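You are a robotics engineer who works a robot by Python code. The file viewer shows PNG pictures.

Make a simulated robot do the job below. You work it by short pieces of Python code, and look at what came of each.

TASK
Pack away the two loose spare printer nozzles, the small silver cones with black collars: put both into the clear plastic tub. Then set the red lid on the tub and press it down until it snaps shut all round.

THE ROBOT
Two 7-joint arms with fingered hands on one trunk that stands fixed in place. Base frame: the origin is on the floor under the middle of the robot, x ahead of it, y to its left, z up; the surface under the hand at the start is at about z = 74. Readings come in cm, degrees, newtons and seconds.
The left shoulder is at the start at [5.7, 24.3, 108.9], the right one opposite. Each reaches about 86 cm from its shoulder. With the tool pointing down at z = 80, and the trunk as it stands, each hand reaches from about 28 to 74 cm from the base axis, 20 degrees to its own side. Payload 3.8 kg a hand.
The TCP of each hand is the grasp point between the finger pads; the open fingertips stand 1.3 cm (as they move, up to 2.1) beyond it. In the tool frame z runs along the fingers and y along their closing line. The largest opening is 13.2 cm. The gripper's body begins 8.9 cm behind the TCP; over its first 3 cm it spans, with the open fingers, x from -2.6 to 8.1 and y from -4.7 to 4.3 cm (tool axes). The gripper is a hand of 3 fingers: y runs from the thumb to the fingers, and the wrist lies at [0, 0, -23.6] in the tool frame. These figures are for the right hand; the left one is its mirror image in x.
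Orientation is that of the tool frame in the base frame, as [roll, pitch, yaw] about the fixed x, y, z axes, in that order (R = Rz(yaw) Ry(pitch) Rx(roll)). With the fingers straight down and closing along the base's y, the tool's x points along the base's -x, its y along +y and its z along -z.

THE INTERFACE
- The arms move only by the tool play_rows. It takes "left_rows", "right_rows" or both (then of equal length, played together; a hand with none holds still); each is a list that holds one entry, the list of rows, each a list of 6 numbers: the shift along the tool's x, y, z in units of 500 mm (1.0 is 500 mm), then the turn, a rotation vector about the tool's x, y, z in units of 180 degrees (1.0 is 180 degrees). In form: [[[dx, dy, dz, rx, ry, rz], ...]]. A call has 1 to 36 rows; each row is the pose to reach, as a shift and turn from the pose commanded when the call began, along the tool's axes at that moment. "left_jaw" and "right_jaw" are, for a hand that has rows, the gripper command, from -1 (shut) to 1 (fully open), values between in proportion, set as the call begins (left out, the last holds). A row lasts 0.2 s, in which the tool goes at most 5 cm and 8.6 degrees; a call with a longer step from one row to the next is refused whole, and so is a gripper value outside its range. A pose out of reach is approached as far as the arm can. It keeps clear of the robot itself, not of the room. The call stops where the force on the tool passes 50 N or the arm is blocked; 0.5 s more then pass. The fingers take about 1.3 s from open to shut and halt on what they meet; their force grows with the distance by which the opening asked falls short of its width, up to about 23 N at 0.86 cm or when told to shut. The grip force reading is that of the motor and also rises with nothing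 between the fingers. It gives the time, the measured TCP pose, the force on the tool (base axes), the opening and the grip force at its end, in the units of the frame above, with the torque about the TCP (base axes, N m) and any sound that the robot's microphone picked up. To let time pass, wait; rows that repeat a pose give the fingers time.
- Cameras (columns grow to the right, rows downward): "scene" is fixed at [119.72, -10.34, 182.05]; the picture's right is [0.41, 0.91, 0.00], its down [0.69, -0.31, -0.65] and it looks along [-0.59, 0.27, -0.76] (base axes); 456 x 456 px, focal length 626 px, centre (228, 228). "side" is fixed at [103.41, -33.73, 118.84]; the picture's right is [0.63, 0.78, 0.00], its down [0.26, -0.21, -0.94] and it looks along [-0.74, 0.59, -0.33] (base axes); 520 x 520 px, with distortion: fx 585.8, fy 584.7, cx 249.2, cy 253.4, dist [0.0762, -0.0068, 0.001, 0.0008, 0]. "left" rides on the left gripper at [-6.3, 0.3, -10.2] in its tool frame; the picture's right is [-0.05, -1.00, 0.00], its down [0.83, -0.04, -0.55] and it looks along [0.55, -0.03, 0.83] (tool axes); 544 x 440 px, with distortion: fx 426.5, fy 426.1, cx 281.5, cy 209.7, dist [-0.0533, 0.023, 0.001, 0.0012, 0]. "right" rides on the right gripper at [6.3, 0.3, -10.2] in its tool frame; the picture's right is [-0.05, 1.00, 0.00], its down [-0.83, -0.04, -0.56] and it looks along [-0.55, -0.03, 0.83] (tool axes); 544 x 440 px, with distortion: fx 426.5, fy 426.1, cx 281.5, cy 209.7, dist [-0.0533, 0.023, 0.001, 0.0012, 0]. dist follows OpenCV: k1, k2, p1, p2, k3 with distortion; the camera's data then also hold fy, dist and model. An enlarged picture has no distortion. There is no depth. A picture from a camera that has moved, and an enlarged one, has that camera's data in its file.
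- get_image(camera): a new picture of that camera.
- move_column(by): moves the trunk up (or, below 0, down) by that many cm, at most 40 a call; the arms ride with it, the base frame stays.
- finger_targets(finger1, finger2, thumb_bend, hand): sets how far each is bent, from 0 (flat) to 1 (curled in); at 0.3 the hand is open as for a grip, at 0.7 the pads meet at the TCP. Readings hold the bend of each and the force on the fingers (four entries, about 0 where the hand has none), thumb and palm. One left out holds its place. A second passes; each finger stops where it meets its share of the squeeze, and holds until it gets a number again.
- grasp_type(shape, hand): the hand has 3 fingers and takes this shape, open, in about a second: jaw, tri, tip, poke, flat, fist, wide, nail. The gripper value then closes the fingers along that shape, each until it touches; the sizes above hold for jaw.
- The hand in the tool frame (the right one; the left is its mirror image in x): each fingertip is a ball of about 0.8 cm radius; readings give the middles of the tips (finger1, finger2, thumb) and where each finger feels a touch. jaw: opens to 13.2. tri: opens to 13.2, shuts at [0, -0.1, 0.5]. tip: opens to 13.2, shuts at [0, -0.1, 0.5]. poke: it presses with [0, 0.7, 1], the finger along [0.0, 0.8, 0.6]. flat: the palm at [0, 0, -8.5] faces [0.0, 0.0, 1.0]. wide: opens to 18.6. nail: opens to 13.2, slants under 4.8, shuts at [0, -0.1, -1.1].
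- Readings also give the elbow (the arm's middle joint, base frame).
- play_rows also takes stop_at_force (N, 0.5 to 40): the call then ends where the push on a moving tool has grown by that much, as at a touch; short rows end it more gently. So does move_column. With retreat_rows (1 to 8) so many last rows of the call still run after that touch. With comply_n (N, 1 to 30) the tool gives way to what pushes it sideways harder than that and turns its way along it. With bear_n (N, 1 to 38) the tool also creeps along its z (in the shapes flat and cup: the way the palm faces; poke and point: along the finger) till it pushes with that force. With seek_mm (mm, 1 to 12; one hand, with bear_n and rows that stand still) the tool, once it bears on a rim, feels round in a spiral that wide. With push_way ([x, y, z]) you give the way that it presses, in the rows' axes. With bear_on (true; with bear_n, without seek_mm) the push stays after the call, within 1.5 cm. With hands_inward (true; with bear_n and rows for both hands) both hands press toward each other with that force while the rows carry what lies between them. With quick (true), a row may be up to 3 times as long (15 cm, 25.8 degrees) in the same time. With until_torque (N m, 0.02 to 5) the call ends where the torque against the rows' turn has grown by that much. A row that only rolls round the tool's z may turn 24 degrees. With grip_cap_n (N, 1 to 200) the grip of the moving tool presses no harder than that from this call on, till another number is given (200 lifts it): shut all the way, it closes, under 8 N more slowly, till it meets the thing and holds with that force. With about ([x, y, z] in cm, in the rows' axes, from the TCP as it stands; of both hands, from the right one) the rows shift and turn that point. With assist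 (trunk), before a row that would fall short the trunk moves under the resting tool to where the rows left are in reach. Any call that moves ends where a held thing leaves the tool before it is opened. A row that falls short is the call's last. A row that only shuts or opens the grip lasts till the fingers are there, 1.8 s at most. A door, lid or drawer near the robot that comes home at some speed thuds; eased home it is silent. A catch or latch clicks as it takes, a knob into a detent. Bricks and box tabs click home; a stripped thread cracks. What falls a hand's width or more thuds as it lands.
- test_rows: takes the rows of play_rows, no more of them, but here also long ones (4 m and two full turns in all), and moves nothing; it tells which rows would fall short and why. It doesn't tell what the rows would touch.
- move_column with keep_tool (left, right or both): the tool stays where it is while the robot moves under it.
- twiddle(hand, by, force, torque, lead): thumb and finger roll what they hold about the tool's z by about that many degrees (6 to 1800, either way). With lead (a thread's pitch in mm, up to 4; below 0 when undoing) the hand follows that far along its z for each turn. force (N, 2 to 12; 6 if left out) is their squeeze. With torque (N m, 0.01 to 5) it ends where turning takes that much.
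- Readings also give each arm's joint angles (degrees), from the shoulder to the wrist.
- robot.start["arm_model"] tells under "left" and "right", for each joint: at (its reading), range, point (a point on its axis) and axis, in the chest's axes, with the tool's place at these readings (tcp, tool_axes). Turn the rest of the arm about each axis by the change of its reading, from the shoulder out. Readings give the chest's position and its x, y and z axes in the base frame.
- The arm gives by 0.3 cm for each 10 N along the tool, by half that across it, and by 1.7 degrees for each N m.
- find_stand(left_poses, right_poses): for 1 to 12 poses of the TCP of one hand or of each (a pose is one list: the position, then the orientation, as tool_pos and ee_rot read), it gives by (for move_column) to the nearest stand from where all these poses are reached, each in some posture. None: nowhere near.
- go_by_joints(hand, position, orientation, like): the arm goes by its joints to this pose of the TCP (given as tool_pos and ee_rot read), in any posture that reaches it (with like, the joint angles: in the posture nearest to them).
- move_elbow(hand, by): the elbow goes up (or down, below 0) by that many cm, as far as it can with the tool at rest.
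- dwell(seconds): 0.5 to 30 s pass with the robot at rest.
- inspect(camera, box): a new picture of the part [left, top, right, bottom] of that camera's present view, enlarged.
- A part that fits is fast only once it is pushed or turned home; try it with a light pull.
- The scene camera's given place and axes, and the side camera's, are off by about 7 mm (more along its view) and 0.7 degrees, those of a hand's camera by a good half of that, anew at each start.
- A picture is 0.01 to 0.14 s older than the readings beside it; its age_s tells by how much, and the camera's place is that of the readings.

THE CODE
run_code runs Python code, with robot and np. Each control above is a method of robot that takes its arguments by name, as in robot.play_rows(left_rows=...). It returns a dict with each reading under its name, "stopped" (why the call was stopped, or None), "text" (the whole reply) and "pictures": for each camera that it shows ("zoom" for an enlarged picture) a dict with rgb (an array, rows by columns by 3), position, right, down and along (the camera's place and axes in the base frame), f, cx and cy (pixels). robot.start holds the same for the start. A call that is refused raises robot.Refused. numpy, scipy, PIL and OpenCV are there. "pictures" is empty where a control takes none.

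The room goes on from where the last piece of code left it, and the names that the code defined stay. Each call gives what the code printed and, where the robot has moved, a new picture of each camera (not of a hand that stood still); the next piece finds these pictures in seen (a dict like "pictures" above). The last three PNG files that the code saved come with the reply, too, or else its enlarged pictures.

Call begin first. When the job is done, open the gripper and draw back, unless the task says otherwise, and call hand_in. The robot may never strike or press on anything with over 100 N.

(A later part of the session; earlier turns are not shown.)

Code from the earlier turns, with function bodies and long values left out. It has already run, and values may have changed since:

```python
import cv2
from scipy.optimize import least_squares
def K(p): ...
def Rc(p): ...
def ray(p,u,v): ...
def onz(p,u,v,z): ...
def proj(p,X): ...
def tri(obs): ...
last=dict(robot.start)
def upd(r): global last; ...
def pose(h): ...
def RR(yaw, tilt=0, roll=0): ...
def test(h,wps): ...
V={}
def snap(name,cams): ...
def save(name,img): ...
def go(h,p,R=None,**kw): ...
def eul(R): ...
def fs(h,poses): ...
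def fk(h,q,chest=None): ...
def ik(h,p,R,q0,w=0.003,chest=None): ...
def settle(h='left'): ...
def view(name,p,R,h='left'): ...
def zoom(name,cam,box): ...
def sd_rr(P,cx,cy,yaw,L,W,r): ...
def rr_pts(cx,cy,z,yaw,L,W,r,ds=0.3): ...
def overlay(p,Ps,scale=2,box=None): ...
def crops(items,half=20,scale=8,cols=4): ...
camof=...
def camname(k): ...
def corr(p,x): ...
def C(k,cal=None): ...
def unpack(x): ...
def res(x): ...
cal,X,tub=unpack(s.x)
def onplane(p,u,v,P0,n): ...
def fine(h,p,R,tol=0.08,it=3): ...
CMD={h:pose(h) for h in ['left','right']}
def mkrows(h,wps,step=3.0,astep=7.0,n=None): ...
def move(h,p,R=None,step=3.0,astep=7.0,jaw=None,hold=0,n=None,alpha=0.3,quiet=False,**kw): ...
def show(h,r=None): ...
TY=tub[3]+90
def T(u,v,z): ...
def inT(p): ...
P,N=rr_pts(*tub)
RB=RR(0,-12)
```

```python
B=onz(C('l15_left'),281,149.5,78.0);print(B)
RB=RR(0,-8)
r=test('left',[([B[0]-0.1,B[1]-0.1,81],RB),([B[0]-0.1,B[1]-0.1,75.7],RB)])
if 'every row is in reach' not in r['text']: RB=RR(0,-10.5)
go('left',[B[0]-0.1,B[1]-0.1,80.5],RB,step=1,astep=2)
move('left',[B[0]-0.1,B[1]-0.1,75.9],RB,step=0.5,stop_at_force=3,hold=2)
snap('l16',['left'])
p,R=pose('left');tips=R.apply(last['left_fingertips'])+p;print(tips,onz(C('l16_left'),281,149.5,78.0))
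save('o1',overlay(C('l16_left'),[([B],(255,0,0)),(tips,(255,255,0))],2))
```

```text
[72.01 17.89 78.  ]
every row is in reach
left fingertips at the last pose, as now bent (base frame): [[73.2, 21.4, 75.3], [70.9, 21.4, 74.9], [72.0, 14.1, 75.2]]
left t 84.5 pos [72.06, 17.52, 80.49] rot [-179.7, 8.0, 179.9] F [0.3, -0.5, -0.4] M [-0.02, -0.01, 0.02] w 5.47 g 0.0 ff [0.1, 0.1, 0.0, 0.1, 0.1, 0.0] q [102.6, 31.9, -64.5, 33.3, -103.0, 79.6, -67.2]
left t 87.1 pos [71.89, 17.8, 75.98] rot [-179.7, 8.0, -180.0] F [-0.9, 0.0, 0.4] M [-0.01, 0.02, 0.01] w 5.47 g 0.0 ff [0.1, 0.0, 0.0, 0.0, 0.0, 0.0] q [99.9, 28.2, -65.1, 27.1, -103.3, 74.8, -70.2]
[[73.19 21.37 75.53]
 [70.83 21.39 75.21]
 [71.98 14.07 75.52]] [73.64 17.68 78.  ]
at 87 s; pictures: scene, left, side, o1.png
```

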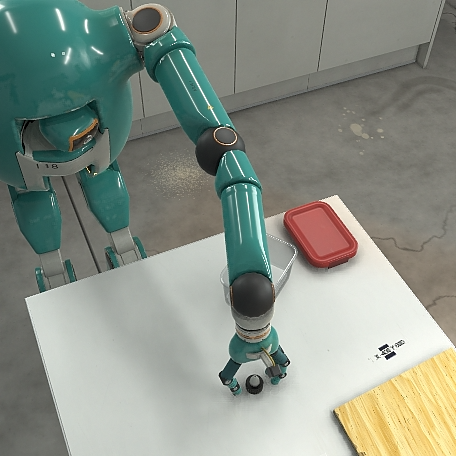

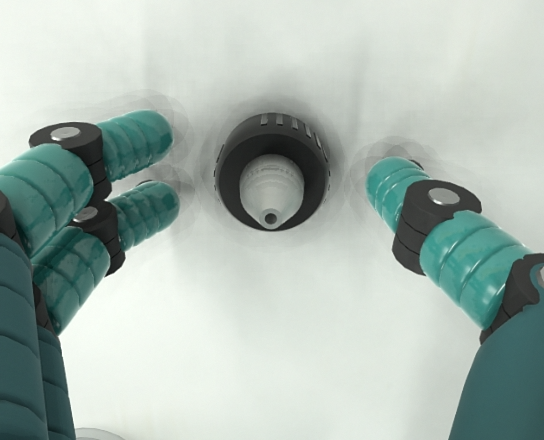

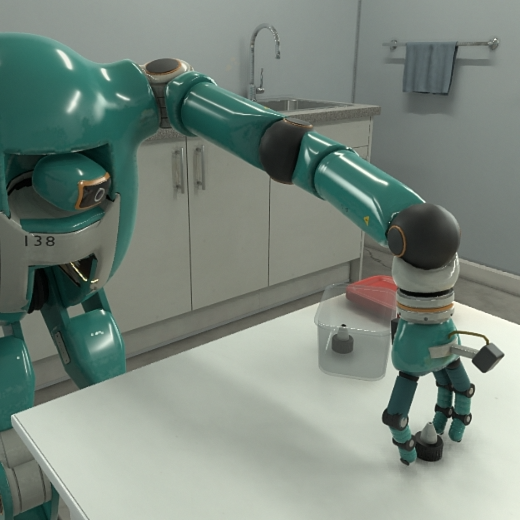

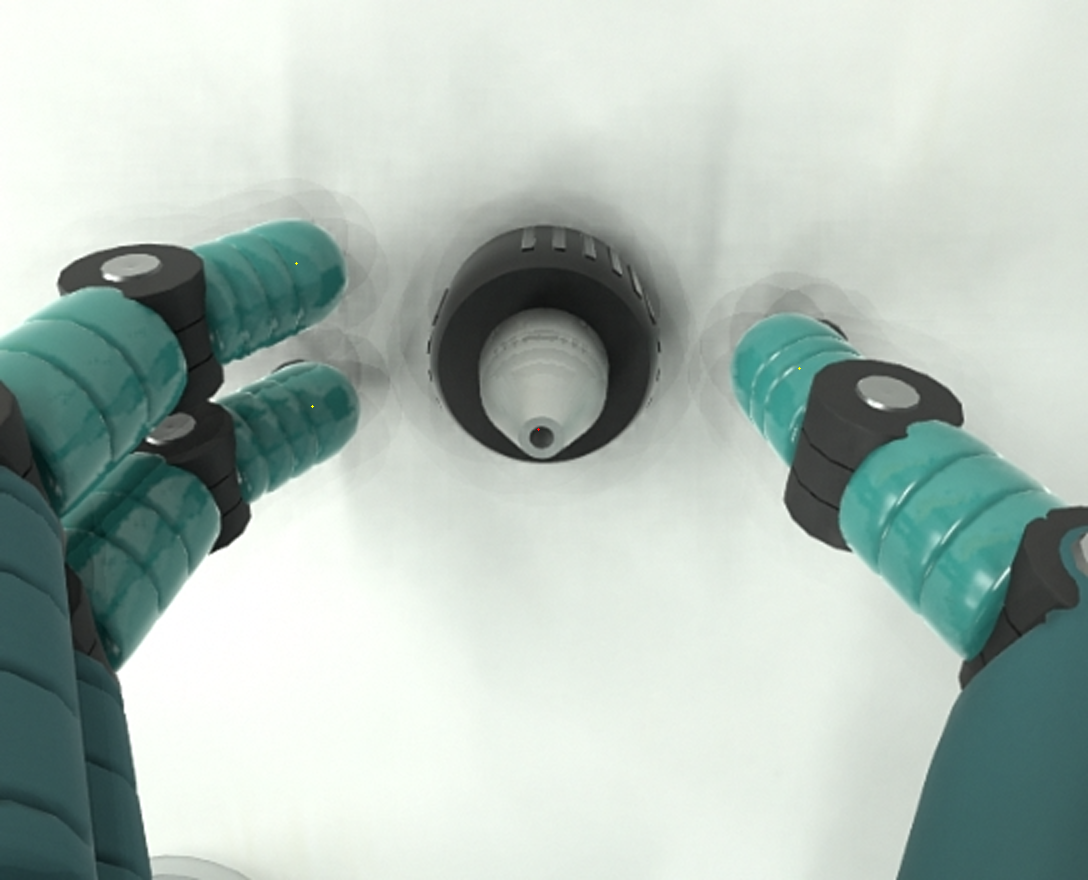

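```python
move('left',CMD['left'][0]+[0,0,-0.1],n=1,hold=2)
move('left',CMD['left'][0],n=1,hold=5,jaw=-1,grip_cap_n=7.5); print(last['left_fingertips'])
zgripB=pose('left')[0][2]
move('left',CMD['left'][0]+[-0.5,0,4],step=0.8,hold=2); print(last['left_fingertips'])
zoom('zs3','side',[360,340,500,480])
```

```text
left t 87.8 pos [71.85, 17.79, 75.87] rot [-179.7, 8.1, -180.0] F [-0.6, 0.1, 0.4] M [0.02, 0.01, 0.01] w 5.47 g 0.1 ff [0.1, 0.1, 0.0, 0.0, 0.0, 0.1] q [99.9, 28.0, -65.1, 26.8, -103.3, 74.6, -70.3]
left t 90.4 pos [71.85, 17.78, 75.85] rot [-179.7, 8.0, -180.0] F [-0.4, 0.0, 0.3] M [-0.02, 0.03, -0.05] w 2.49 g 7.8 ff [3.8, 3.5, 0.0, 0.1, 7.1, 0.0] q [99.9, 28.0, -65.1, 26.8, -103.3, 74.6, -70.3]
[[-1.23, 2.11, 0.55], [1.21, 2.11, 0.47], [0.03, -2.04, 0.32]]
left t 92.1 pos [71.43, 17.78, 79.78] rot [-179.7, 8.1, -180.0] F [0.4, 0.1, 0.5] M [0.03, -0.04, 0.01] w 2.49 g 7.1 ff [3.8, 3.4, 0.0, 0.0, 7.2, 0.0] q [101.3, 33.6, -65.0, 37.3, -103.0, 79.2, -65.0]
[[-1.23, 2.11, 0.55], [1.21, 2.11, 0.47], [0.03, -2.04, 0.32]]
at 92 s; pictures: scene, left, side, zs3.png
```

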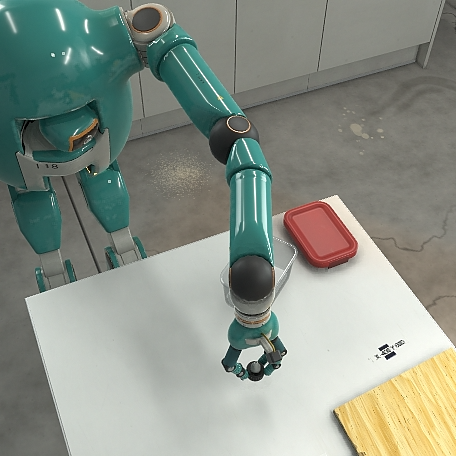

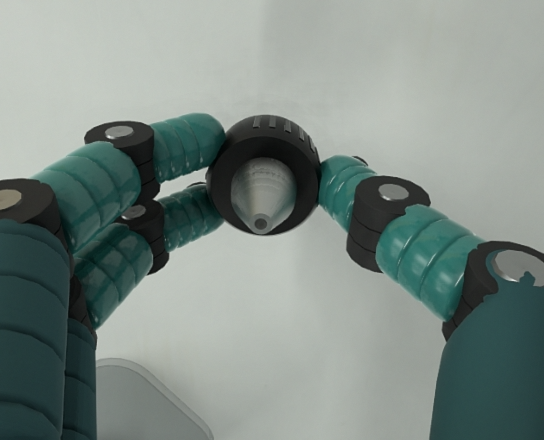

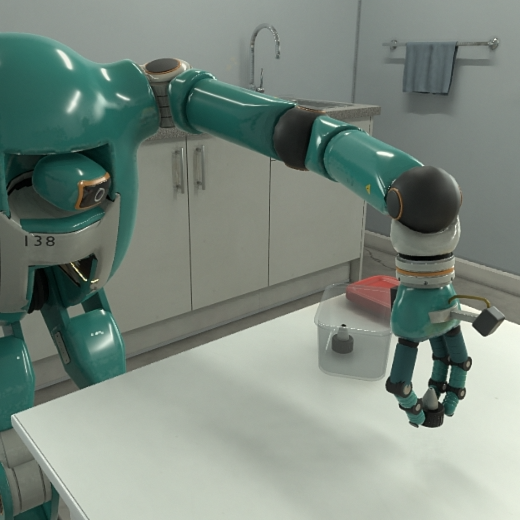

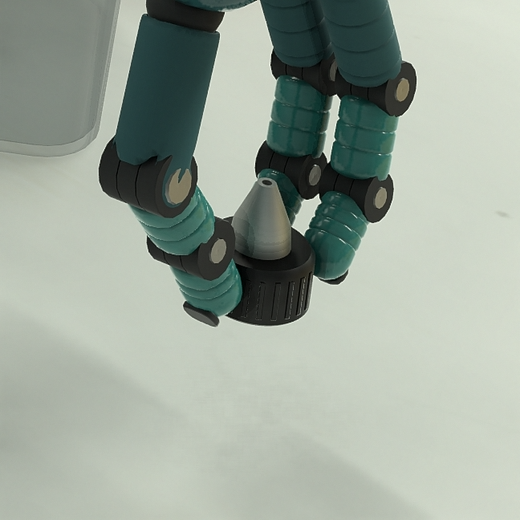

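```python
go('left',[68,19,89],RB,step=1.5)
RB2=RR(TY,-8)
go('left',T(0.35,1.8,89),RB2,step=2,astep=5)
go('left',T(0.35,1.8,85),RB2,step=1); print(inT(pose('left')[0]))
snap('l17',['left'])
P,N=rr_pts(*tub)
save('o1',overlay(C('l17_left'),[(P+[0,0,.2],(255,0,0))],2))
zoom('zs4','side',[270,210,450,390])
save('zs4',overlay(C('zs4'),[(P,(255,0,0))],1))
```

```text
left t 94.1 pos [68.16, 18.99, 89.0] rot [-179.9, 7.8, 179.9] F [-0.1, 0.1, 0.0] M [-0.02, 0.01, 0.03] w 2.49 g 7.4 ff [3.9, 3.5, 0.0, 0.0, 7.2, 0.1] q [104.7, 46.1, -63.1, 58.7, -100.0, 89.7, -55.3]
left t 96.6 pos [52.93, 29.82, 89.01] rot [179.7, 8.1, -143.8] F [-0.4, 0.1, -0.4] M [0.02, 0.03, 0.0] w 2.49 g 7.5 ff [3.7, 3.5, 0.0, 0.1, 7.2, 0.0] q [90.7, 76.7, -57.3, 104.8, -95.7, 92.9, -4.5]
left t 98.1 pos [52.88, 29.76, 84.91] rot [179.8, 8.2, -143.7] F [0.1, 0.0, -0.8] M [0.01, 0.02, -0.01] w 2.49 g 7.2 ff [3.8, 3.4, 0.0, 0.1, 7.1, 0.0] q [86.5, 75.6, -58.8, 105.2, -99.4, 88.4, -3.8]
[ 0.37  1.75 84.91]
at 98 s; pictures: scene, left, side, o1.png, zs4.png
```

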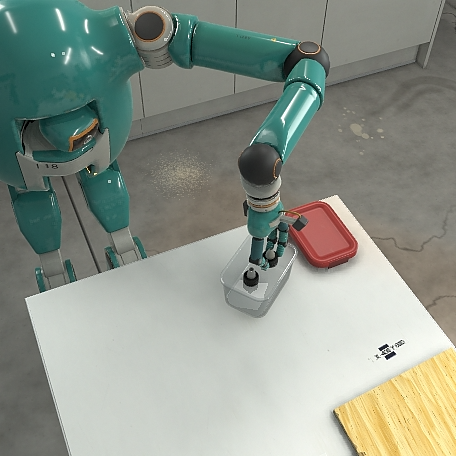

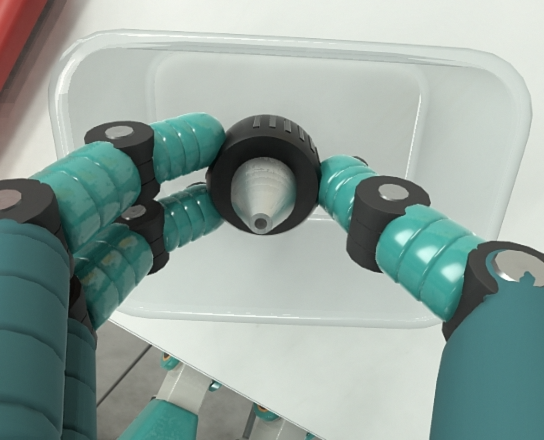

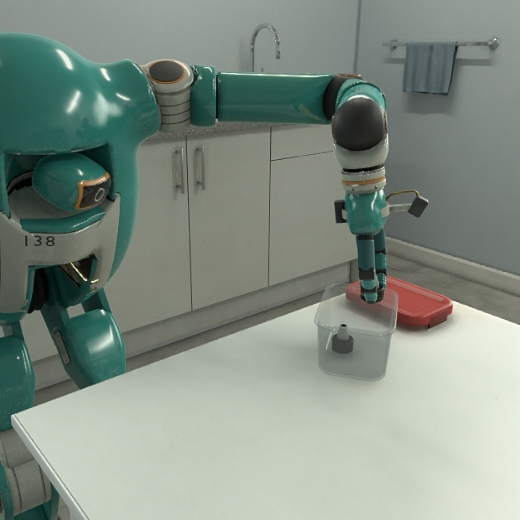

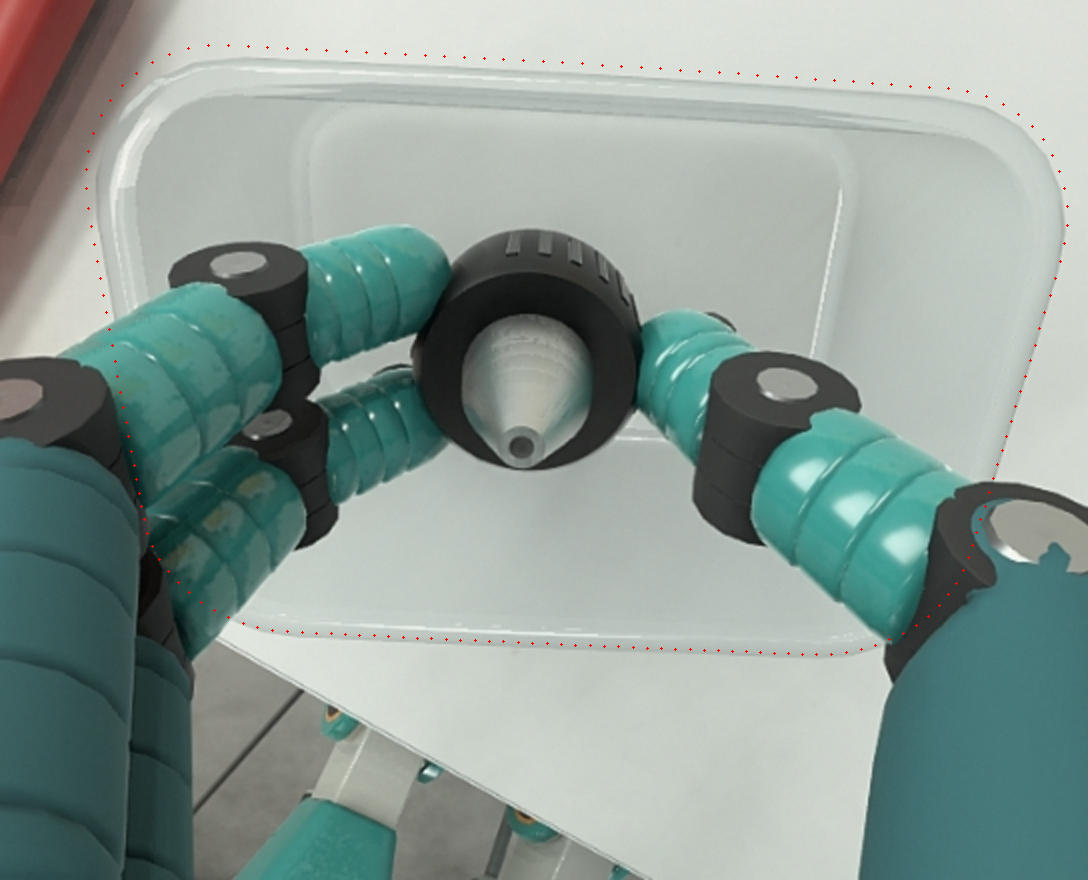

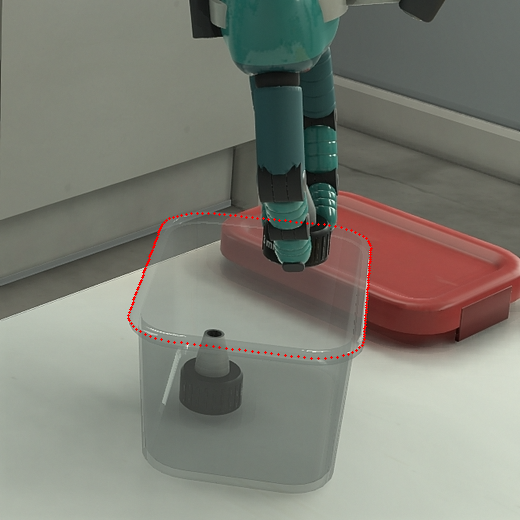

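```python
move('left',T(0.35,1.8,77.0),RB2,step=0.5,stop_at_force=3);print(inT(pose('left')[0]))
if not last['stopped']: move('left',T(0.35,1.8,75.7),RB2,step=0.1,stop_at_force=2)
print(inT(pose('left')[0]),last['left_fingertips'])
zoom('zs5','side',[270,230,450,410])
save('zs5',overlay(C('zs5'),[(P,(255,0,0))],1))
```

```text
left t 101.7 pos [52.92, 29.9, 76.89] rot [179.8, 8.2, -143.7] F [0.5, 0.7, -0.4] M [-0.01, 0.02, 0.0] w 2.49 g 7.7 ff [3.9, 3.5, 0.1, 0.0, 7.1, 0.0] q [80.7, 72.0, -63.5, 102.5, -106.3, 80.2, -3.0]
[ 0.46  1.87 76.89]
left t 104.8 pos [52.95, 29.64, 76.06] rot [179.8, 8.3, -143.8] F [-0.2, 0.0, 0.7] M [0.01, -0.01, -0.03] w 2.52 g 7.5 ff [4.0, 3.8, 0.1, 0.0, 7.2, 0.0] q [80.0, 71.4, -63.8, 102.1, -107.1, 79.4, -2.9]
    ["stopped in row 13 (left hand): the force on the tool changed by as much as was asked; the commanded pose now lies on the row's line, as far along as the tool got"]
[ 0.24  1.74 76.06] [[-1.23, 2.11, 0.55], [1.21, 2.11, 0.47], [0.03, -2.04, 0.32]]
at 105 s; pictures: scene, left, side, zs5.png
```

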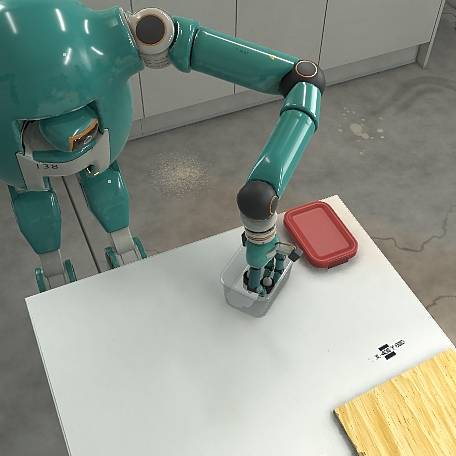

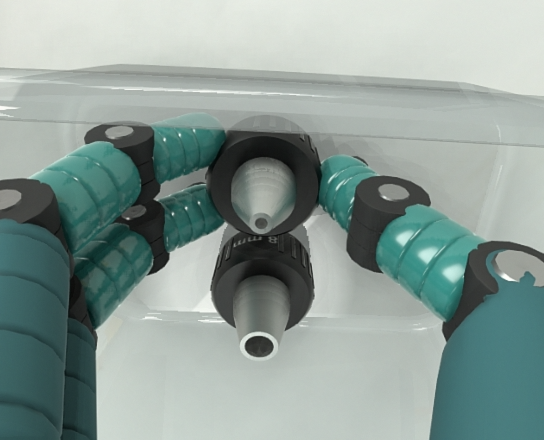

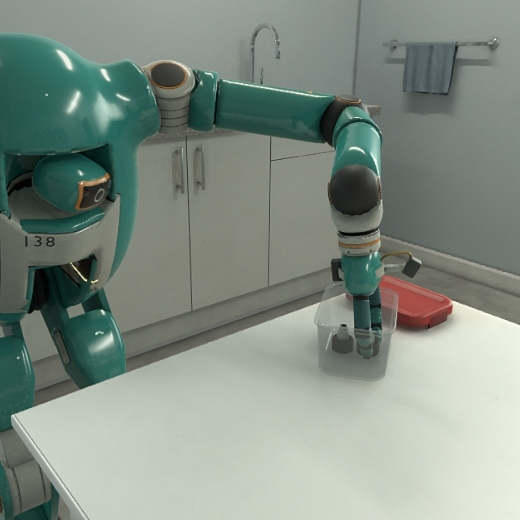

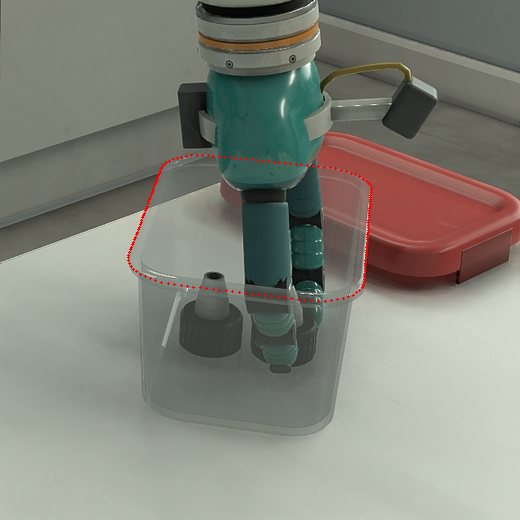

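```python
move('left',CMD['left'][0],n=1,hold=5,jaw=-0.43);print(last['left_fingertips'])
move('left',T(0.3,1.7,81),RB2,step=0.5,stop_at_force=3)
if not last['stopped']:
    go('left',T(0.35,1.2,88),RB2,step=1.5)
    go('left',T(0,3.5,90),RR(TY),step=1.5,jaw=1,hold=8); settle()
    snap('t1',['left']);V['t1_left']['tool']=pose('left')
    zoom('zt1','left',[50,0,500,300]);camof['zt1']='left'
    zoom('zs5','side',[270,230,450,410]); save('zs5',overlay(C('zs5'),[(P,(255,0,0))],1))
```

```text
left t 106.8 pos [52.96, 29.64, 76.05] rot [179.8, 8.3, -143.8] F [-1.0, 0.3, 0.1] M [0.0, 0.02, 0.01] w 3.73 g 0.0 ff [0.1, 0.3, 0.1, 0.0, 0.0, 0.1] q [80.0, 71.4, -63.8, 102.0, -107.1, 79.4, -2.9]
[[-1.13, 2.71, 0.49], [1.15, 2.7, 0.52], [0.03, -2.82, 0.44]]
left t 109.2 pos [52.92, 29.82, 81.13] rot [-179.8, 7.8, -143.8] F [-0.5, 0.9, 0.3] M [0.01, 0.0, 0.04] w 3.73 g 0.0 ff [0.0, 0.1, 0.1, 0.0, 0.0, 0.0] q [83.5, 74.3, -60.9, 104.1, -102.2, 84.2, -3.8]
left t 110.7 pos [52.59, 29.48, 88.01] rot [-179.7, 7.8, -143.9] F [0.5, -1.0, 0.0] M [0.01, -0.02, 0.0] w 3.73 g 0.0 ff [0.0, 0.0, 0.0, 0.0, 0.1, 0.0] q [89.3, 76.7, -57.1, 106.0, -96.2, 91.6, -3.7]
left t 113.0 pos [54.57, 30.65, 90.15] rot [-179.9, -0.1, -143.6] F [1.0, -0.2, 0.1] M [0.0, 0.03, 0.0] w 13.14 g 0.1 ff [0.0, 0.0, 0.0, 0.0, 0.0, 0.0] q [92.2, 73.9, -55.9, 92.4, -88.7, 96.2, -13.6]
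at 114 s; pictures: scene, left, side, zt1.png, zs5.png
```

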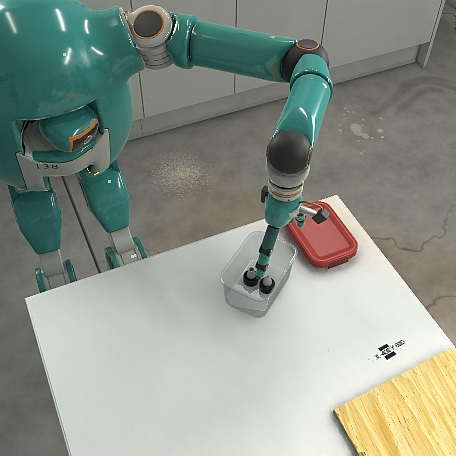

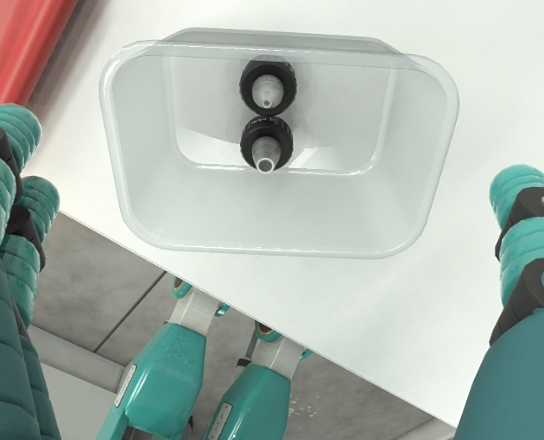

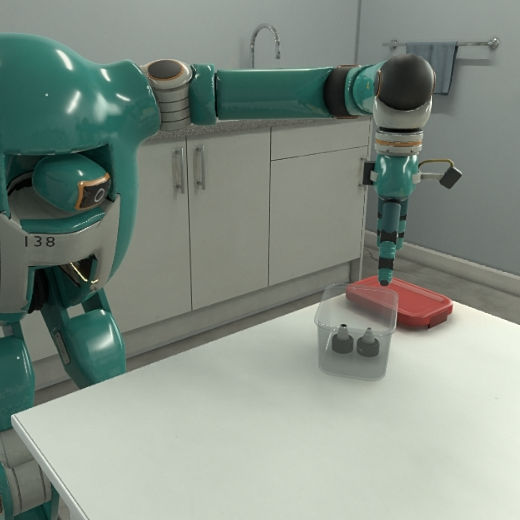

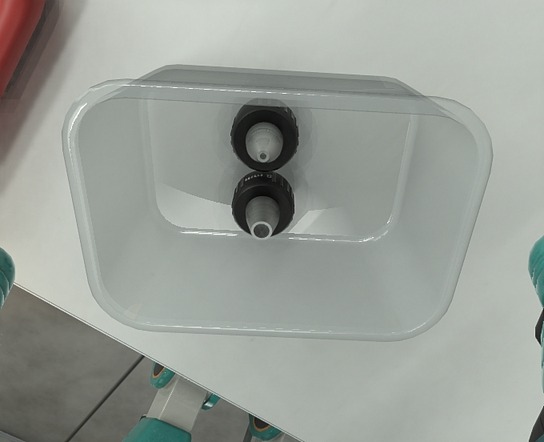

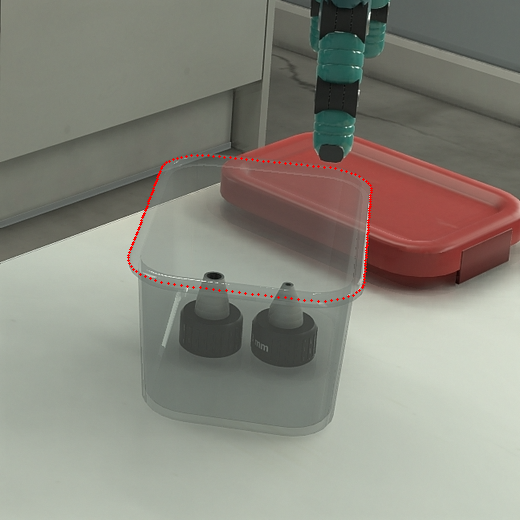

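```python
view('d1',[47,42,90],RR(-70))
view('d2',[49,46,87],RR(0))
view('d3',[46,48,89],RR(85))
```

```text
left t 117.2 pos [46.91, 42.03, 90.02] rot [-179.7, -0.1, 110.0] F [-0.3, -0.8, -0.1] M [0.01, -0.02, -0.02] w 13.14 g 0.0 ff [0.0, 0.0, 0.1, 0.1, 0.1, 0.0] q [79.2, 96.7, -51.5, 102.6, -80.9, 88.4, -131.7]
left t 120.2 pos [48.99, 46.16, 86.94] rot [-179.7, 0.0, 180.0] F [0.6, -0.2, 0.3] M [-0.01, 0.02, -0.01] w 13.14 g 0.1 ff [0.0, 0.0, 0.1, 0.1, 0.1, 0.0] q [76.1, 94.4, -53.7, 93.4, -82.7, 84.5, -70.0]
left t 123.8 pos [45.89, 47.95, 89.01] rot [-180.0, 0.0, -94.6] F [-0.1, 0.4, 0.1] M [0.0, -0.01, -0.02] w 13.14 g 0.1 ff [0.0, 0.0, 0.0, 0.0, 0.0, 0.0] q [73.3, 101.7, -52.2, 97.6, -78.9, 83.3, 13.2]
at 124 s; pictures: scene, left, side, d1.png, d2.png, d3.png
```

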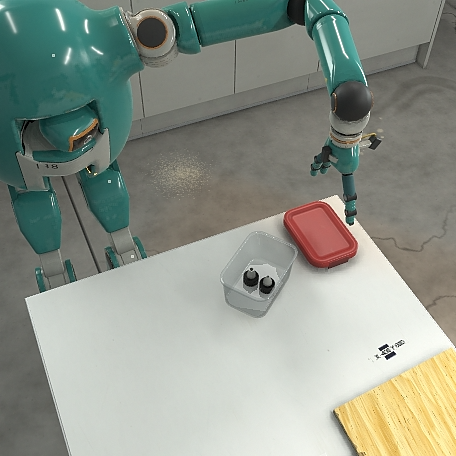

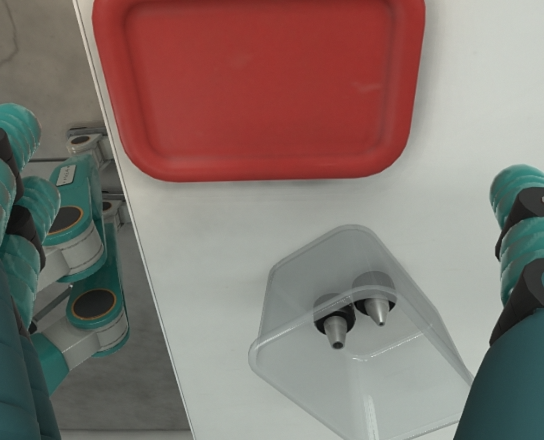

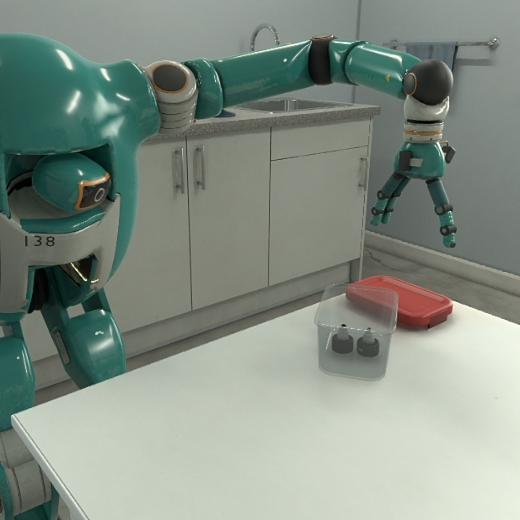

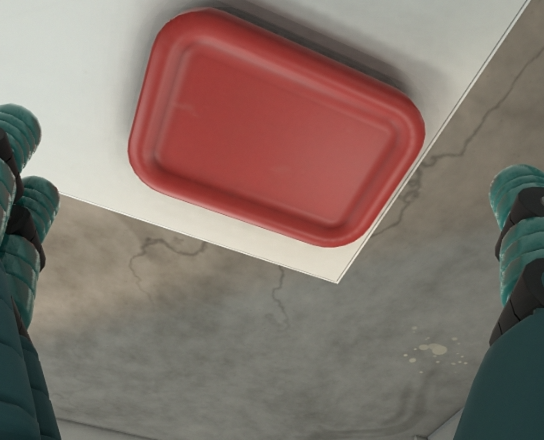

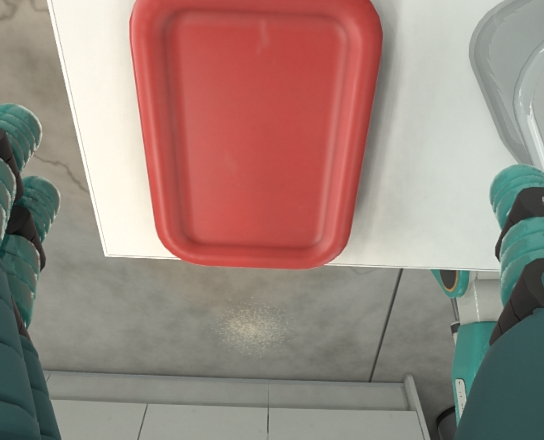

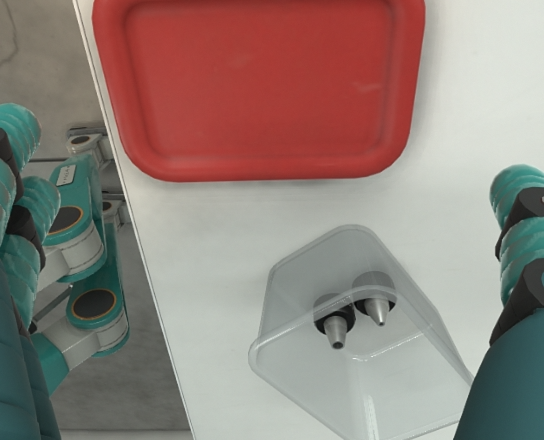

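```python
view('d4',[42,45,89],RR(165))
def redmask(im):
    f=im.astype(float); return ((f[...,0]-0.5*(f[...,1]+f[...,2]))/(f.sum(2)/3+20)>0.3).astype(np.uint8)
def tealmask(im):
    f=im.astype(float); return (f[...,1]-f[...,0]>25)
def lidpts(p,step=4):
    m=redmask(p['rgb']); m=cv2.morphologyEx(m,cv2.MORPH_OPEN,np.ones((3,3)))
    cs,_=cv2.findContours(m,cv2.RETR_EXTERNAL,cv2.CHAIN_APPROX_NONE); c=max(cs,key=cv2.contourArea)[:,0].astype(float)
    bad=cv2.dilate(tealmask(p['rgb']).astype(np.uint8),np.ones((15,15)))
    H,W=m.shape; ok=[(2<u<W-3 and 2<v<H-3 and not bad[int(v),int(u)]) for u,v in c]
    cen=c.mean(0); c=c[ok][::step]; d=c-cen; return c+0.5*d/np.linalg.norm(d,axis=1)[:,None]
def rays(p,uv):
    d=np.array(p.get('dist',np.zeros(5)),float)
    xy=cv2.undistortPoints(np.array(uv,float)[:,None],K(p),d)[:,0]
    return np.array(p['position']),np.c_[xy,np.ones(len(xy))]@Rc(p).T
def sil(o,r,x):
    cx,cy,z1,z2,yaw,L,W,rad=x
    return np.min([sd_rr(o+r*((z-o[2])/r[:,2])[:,None],cx,cy,yaw,L,W,rad) for z in np.linspace(z1,z2,9)],axis=0)
LV=['l1_left','l2_left','d1_left','d2_left','d3_left','d4_left']
LP={k:lidpts(V[k]) for k in LV}
LR={k:rays(C(k),LP[k]) for k in LV}
def res(x): return np.concatenate([sil(*LR[k],x) for k in LV])
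s=least_squares(res,[46,46,75,76.3,0,17,11.8,2.8],loss='cauchy',f_scale=0.1); lid=s.x; print(lid,[ (k,np.round(np.median(abs(sil(*LR[k],lid))),2)) for k in LV])
def lidP(x): return [(rr_pts(x[0],x[1],x[2],*x[4:])[0],(0,255,0)),(rr_pts(x[0],x[1],x[3],*x[4:])[0],(0,0,255))]
save('o1',np.vstack([np.hstack([overlay(C(k),lidP(lid),1) for k in ks]) for ks in [LV[2:4],LV[4:6]]]))
save('o2',overlay(C('Z1_2'),lidP(lid),2))
```

```text
left t 127.2 pos [41.96, 44.99, 89.03] rot [-179.9, 0.1, -15.0] F [-0.3, 0.1, 0.1] M [0.03, -0.02, -0.04] w 13.14 g 0.2 ff [0.0, 0.1, 0.0, 0.0, 0.0, 0.1] q [69.7, 108.4, -50.9, 109.9, -76.5, 78.5, 99.1]
[44.82 47.07 74.8  76.18  0.38 17.2  12.1   3.09] [('l1_left', np.float64(0.03)), ('l2_left', np.float64(0.03)), ('d1_left', np.float64(0.02)), ('d2_left', np.float64(0.05)), ('d3_left', np.float64(0.06)), ('d4_left', np.float64(0.16))]
at 128 s; pictures: scene, left, side, d4.png, o1.png, o2.png
```

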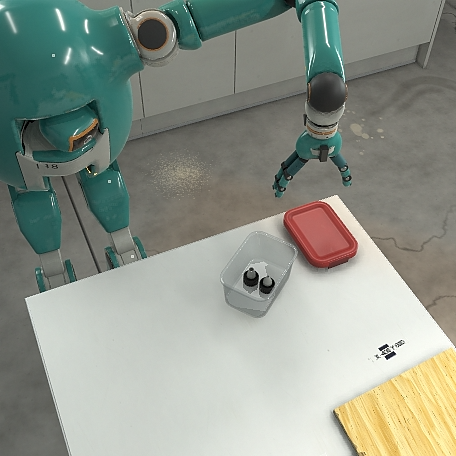

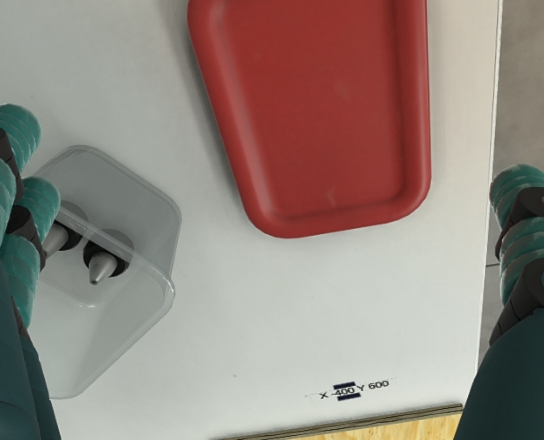

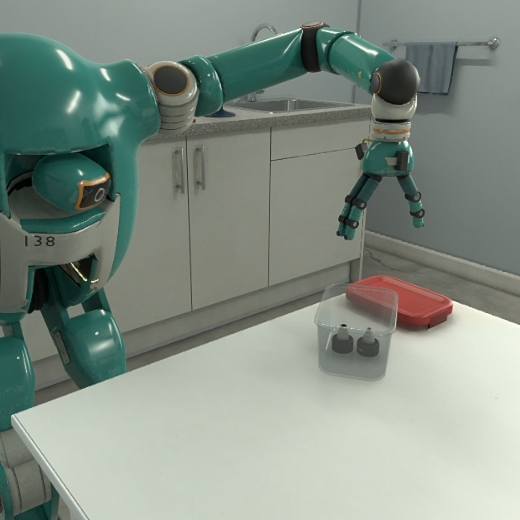

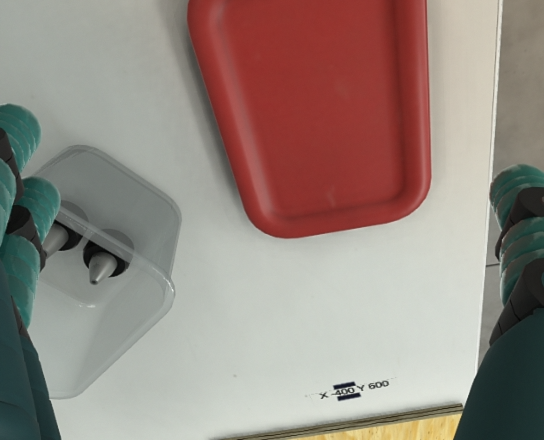

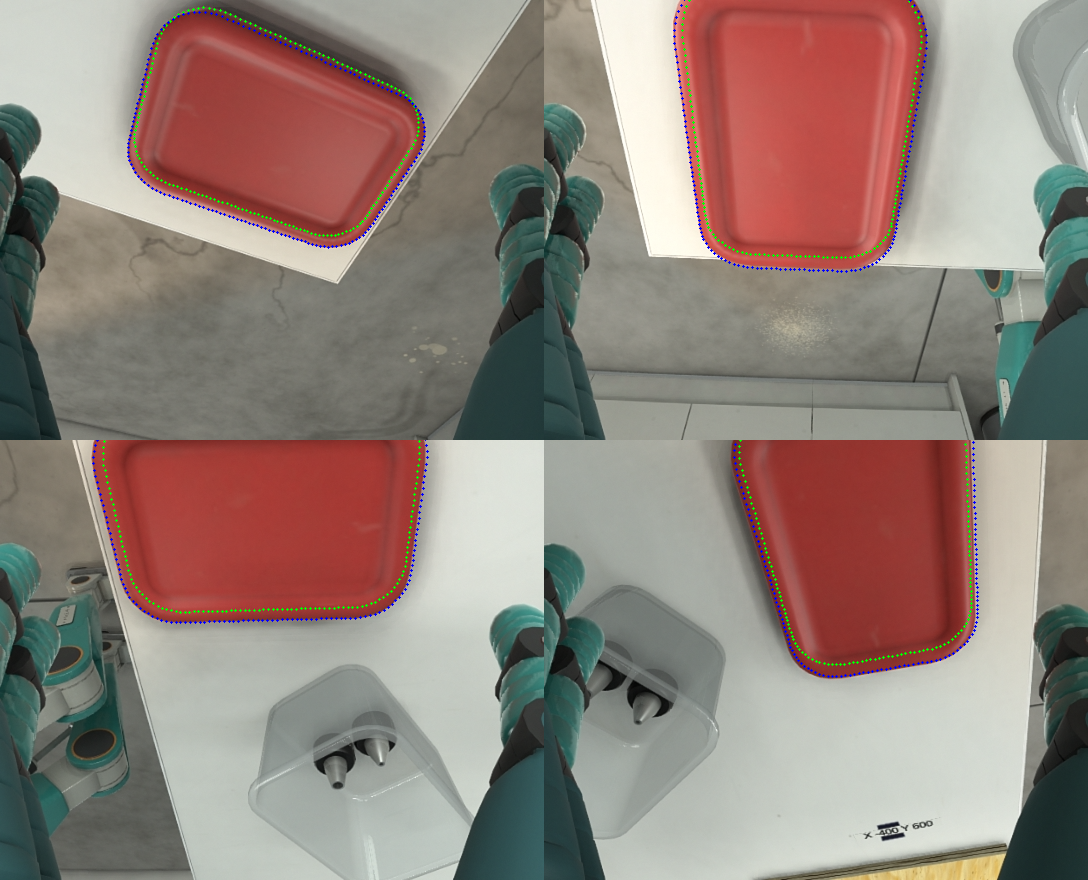

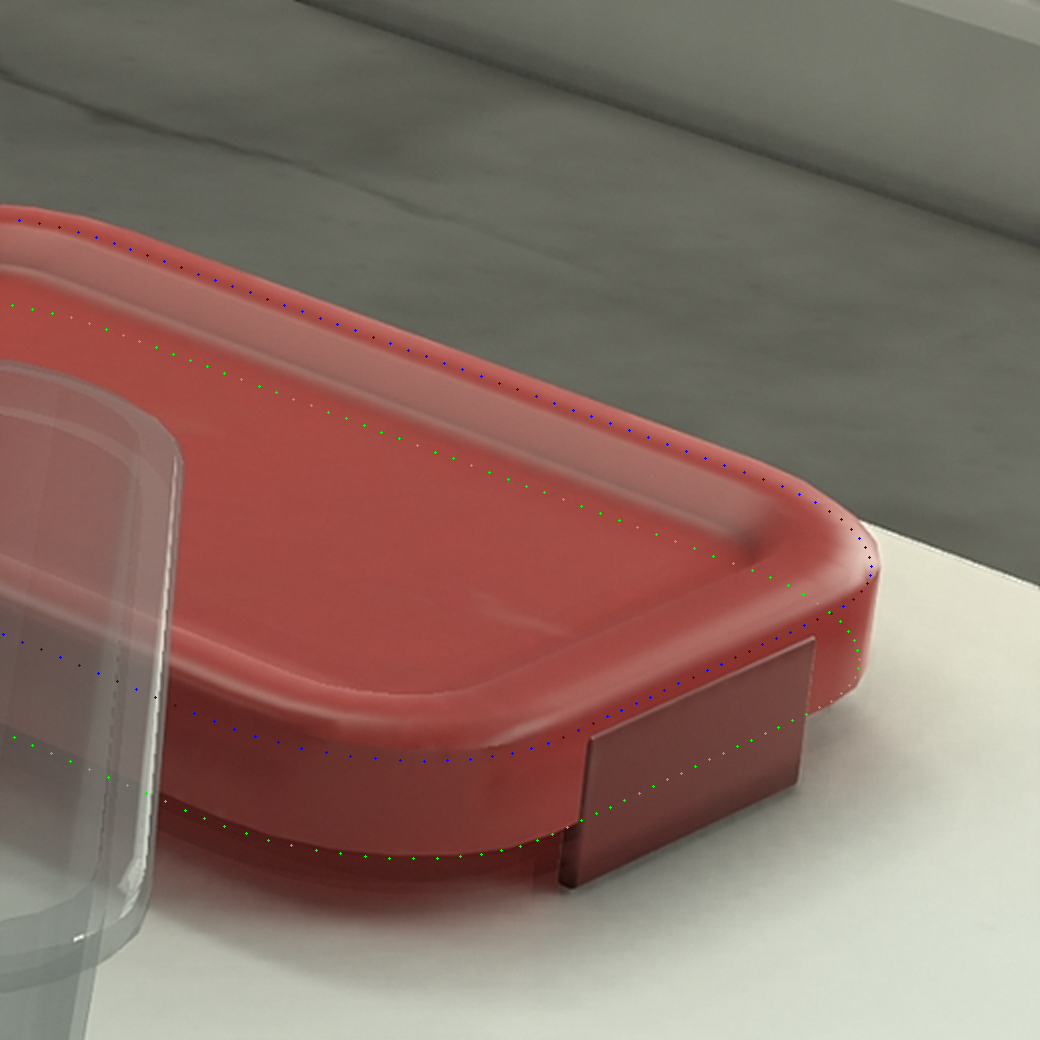

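```python
view('t2',T(4.5,0,91),RR(TY+90)); zoom('zt2','left',[100,0,450,330]);camof['zt2']='left'
go('left',T(0,0,92),RR(TY))
view('t3',T(-4.5,0,91),RR(TY-90)); zoom('zt3','left',[100,0,450,330]);camof['zt3']='left'
save('o1',np.hstack([V['zt2']['rgb'],V['zt3']['rgb']]))
```

```text
left t 129.5 pos [48.99, 32.08, 90.78] rot [179.8, 0.0, -53.6] F [-0.2, -0.1, 0.5] M [-0.04, -0.02, 0.03] w 13.14 g 0.0 ff [0.0, 0.0, 0.1, 0.1, 0.1, 0.0] q [83.8, 82.0, -47.5, 105.6, -86.3, 96.9, 80.8]
left t 133.0 pos [51.71, 28.31, 92.02] rot [-179.9, -0.2, -143.7] F [-0.3, -0.3, 0.2] M [0.0, 0.0, -0.05] w 13.14 g 0.1 ff [0.0, 0.0, 0.0, 0.1, 0.0, 0.0] q [88.7, 73.6, -48.3, 100.0, -88.7, 101.1, -6.8]
left t 136.1 pos [54.28, 24.81, 90.98] rot [179.6, -0.1, 126.1] F [-0.1, -0.3, -0.6] M [-0.02, 0.01, 0.01] w 13.14 g 0.1 ff [0.0, 0.0, 0.1, 0.0, 0.0, 0.0] q [91.9, 65.8, -50.7, 94.2, -92.4, 101.8, -95.6]
at 137 s; pictures: scene, left, side, t3.png, zt3.png, o1.png
```

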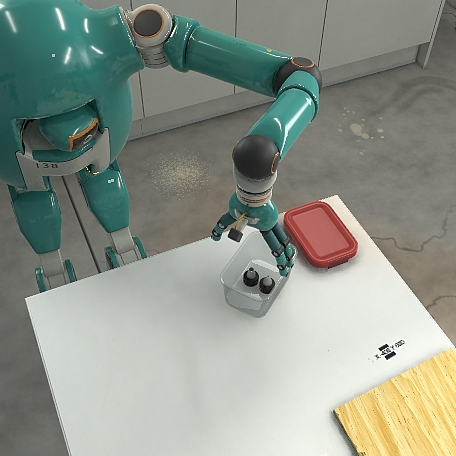

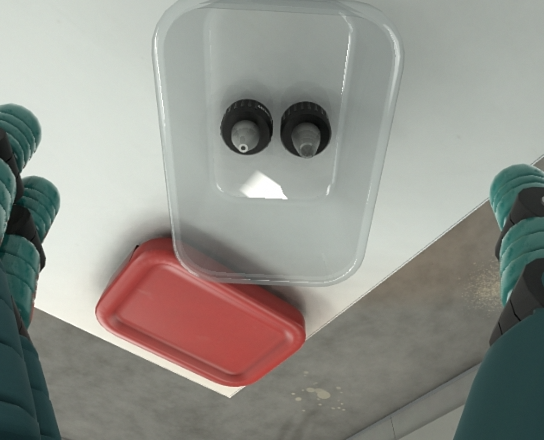

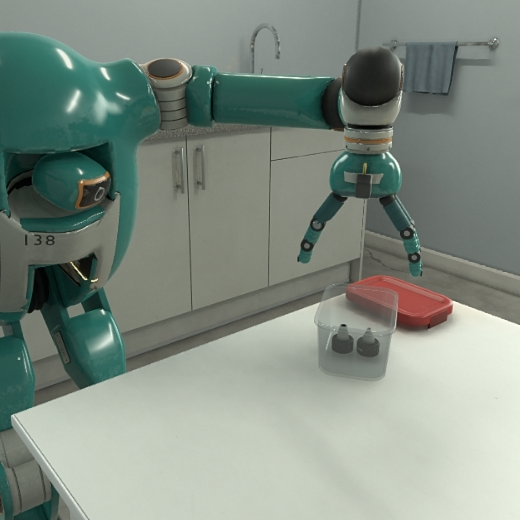

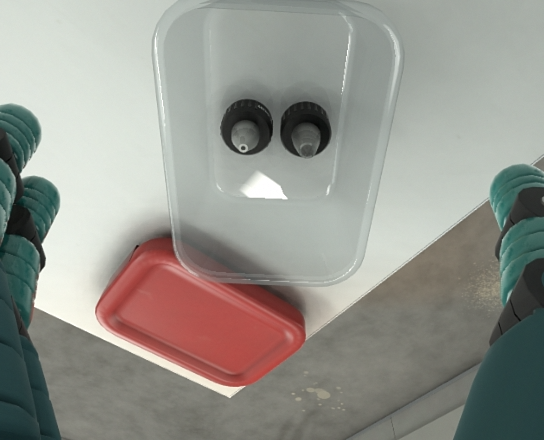

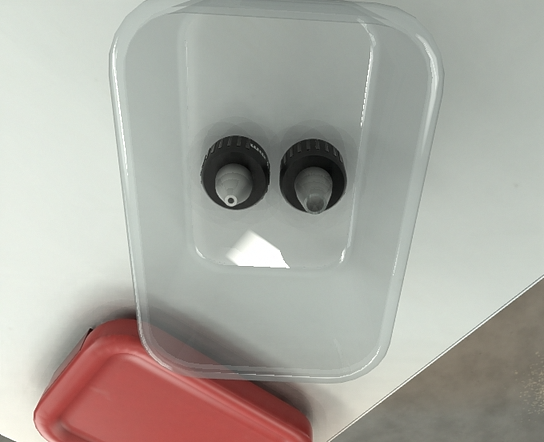

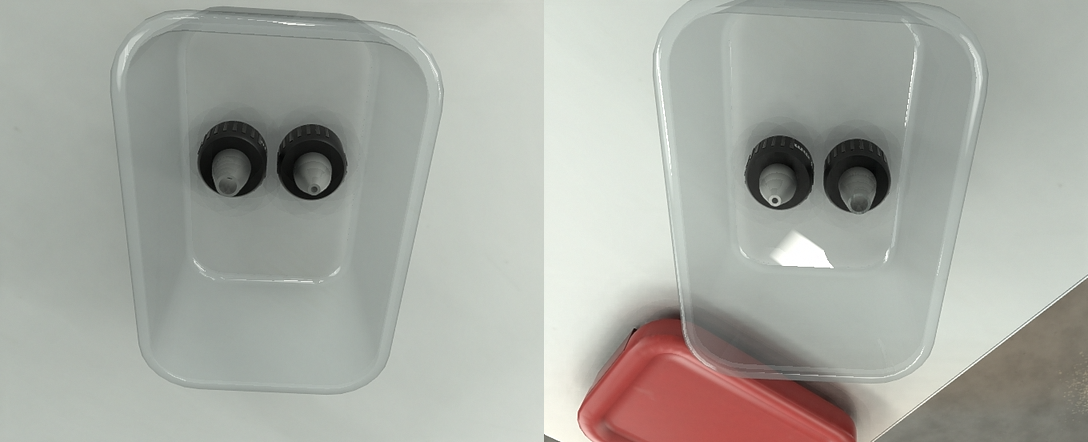

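```python
from scipy.ndimage import map_coordinates, gaussian_filter
def rimpts(k,t,win=0.45):
    p=C(k); g=gaussian_filter(p['rgb'].astype(float).mean(2),0.7); P,N=rr_pts(*t,ds=0.5)
    sat=p['rgb'].astype(float).max(2)-p['rgb'].astype(float).min(2); bad=cv2.dilate((sat>30).astype(np.uint8),np.ones((9,9)))
    out=[];ss=np.linspace(win,-win,46);H,W=g.shape;o=np.array(p['position'])
    for q,n in zip(P,N):
        # skip where the tub's wall shows outside the rim
        d=q-o; q2=q+d*(74.2-q[2])/d[2]
        if sd_rr(q2,t[0],t[1],t[3],t[4]-1.4,t[5]-1.4,2)[0]<0.5: continue
        uv=proj(p,q+ss[:,None]*n)
        if uv.min()<2 or uv[:,0].max()>W-3 or uv[:,1].max()>H-3: continue
        if bad[uv[:,1].astype(int),uv[:,0].astype(int)].any(): continue
        I=map_coordinates(g,[uv[:,1],uv[:,0]],order=1); dI=-np.gradient(I)
        if I[:4].mean()<110 or dI.max()<0.7: continue
        idx=[i for i in range(2,len(dI)-1) if dI[i]>=dI[i-1] and dI[i]>=dI[i+1] and dI[i]>max(0.6,0.35*dI.max())]
        if idx: out.append(uv[idx[0]])
    return np.array(out)
TV=['zt1','zt2','zt3','z4tub','z6tub','l3_left','l5_left','l14_left']
t0=tub.copy();t0[2]+=0.1
TP={k:rimpts(k,t0) for k in TV};print({k:len(v) for k,v in TP.items()})
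def dots(k,uv):
    im=V[k]['rgb'].copy()
    for u,v in uv: cv2.circle(im,(int(round(u)),int(round(v))),1,(255,0,0),-1)
    return im[:440]
save('o1',np.vstack([np.hstack([dots(k,TP[k]) for k in ks]) for ks in [TV[:3],TV[3:6]]]))
save('c1',crops([('zt1',261.5,230),('zt1',263,157),('zt2',227,187),('zt2',315,190),('zt3',315,203),('zt3',231,200.5),('d3_left',338,345.5),('d3_left',381,323),('d4_left',94,281),('d1_left',338,283),('d2_left',105,256),('t3_left',230,398)],half=18))
```

```text
{'zt1': 78, 'zt2': 85, 'zt3': 61, 'z4tub': 64, 'z6tub': 85, 'l3_left': 64, 'l5_left': 65, 'l14_left': 42}
at 137 s; pictures: o1.png, c1.png
```

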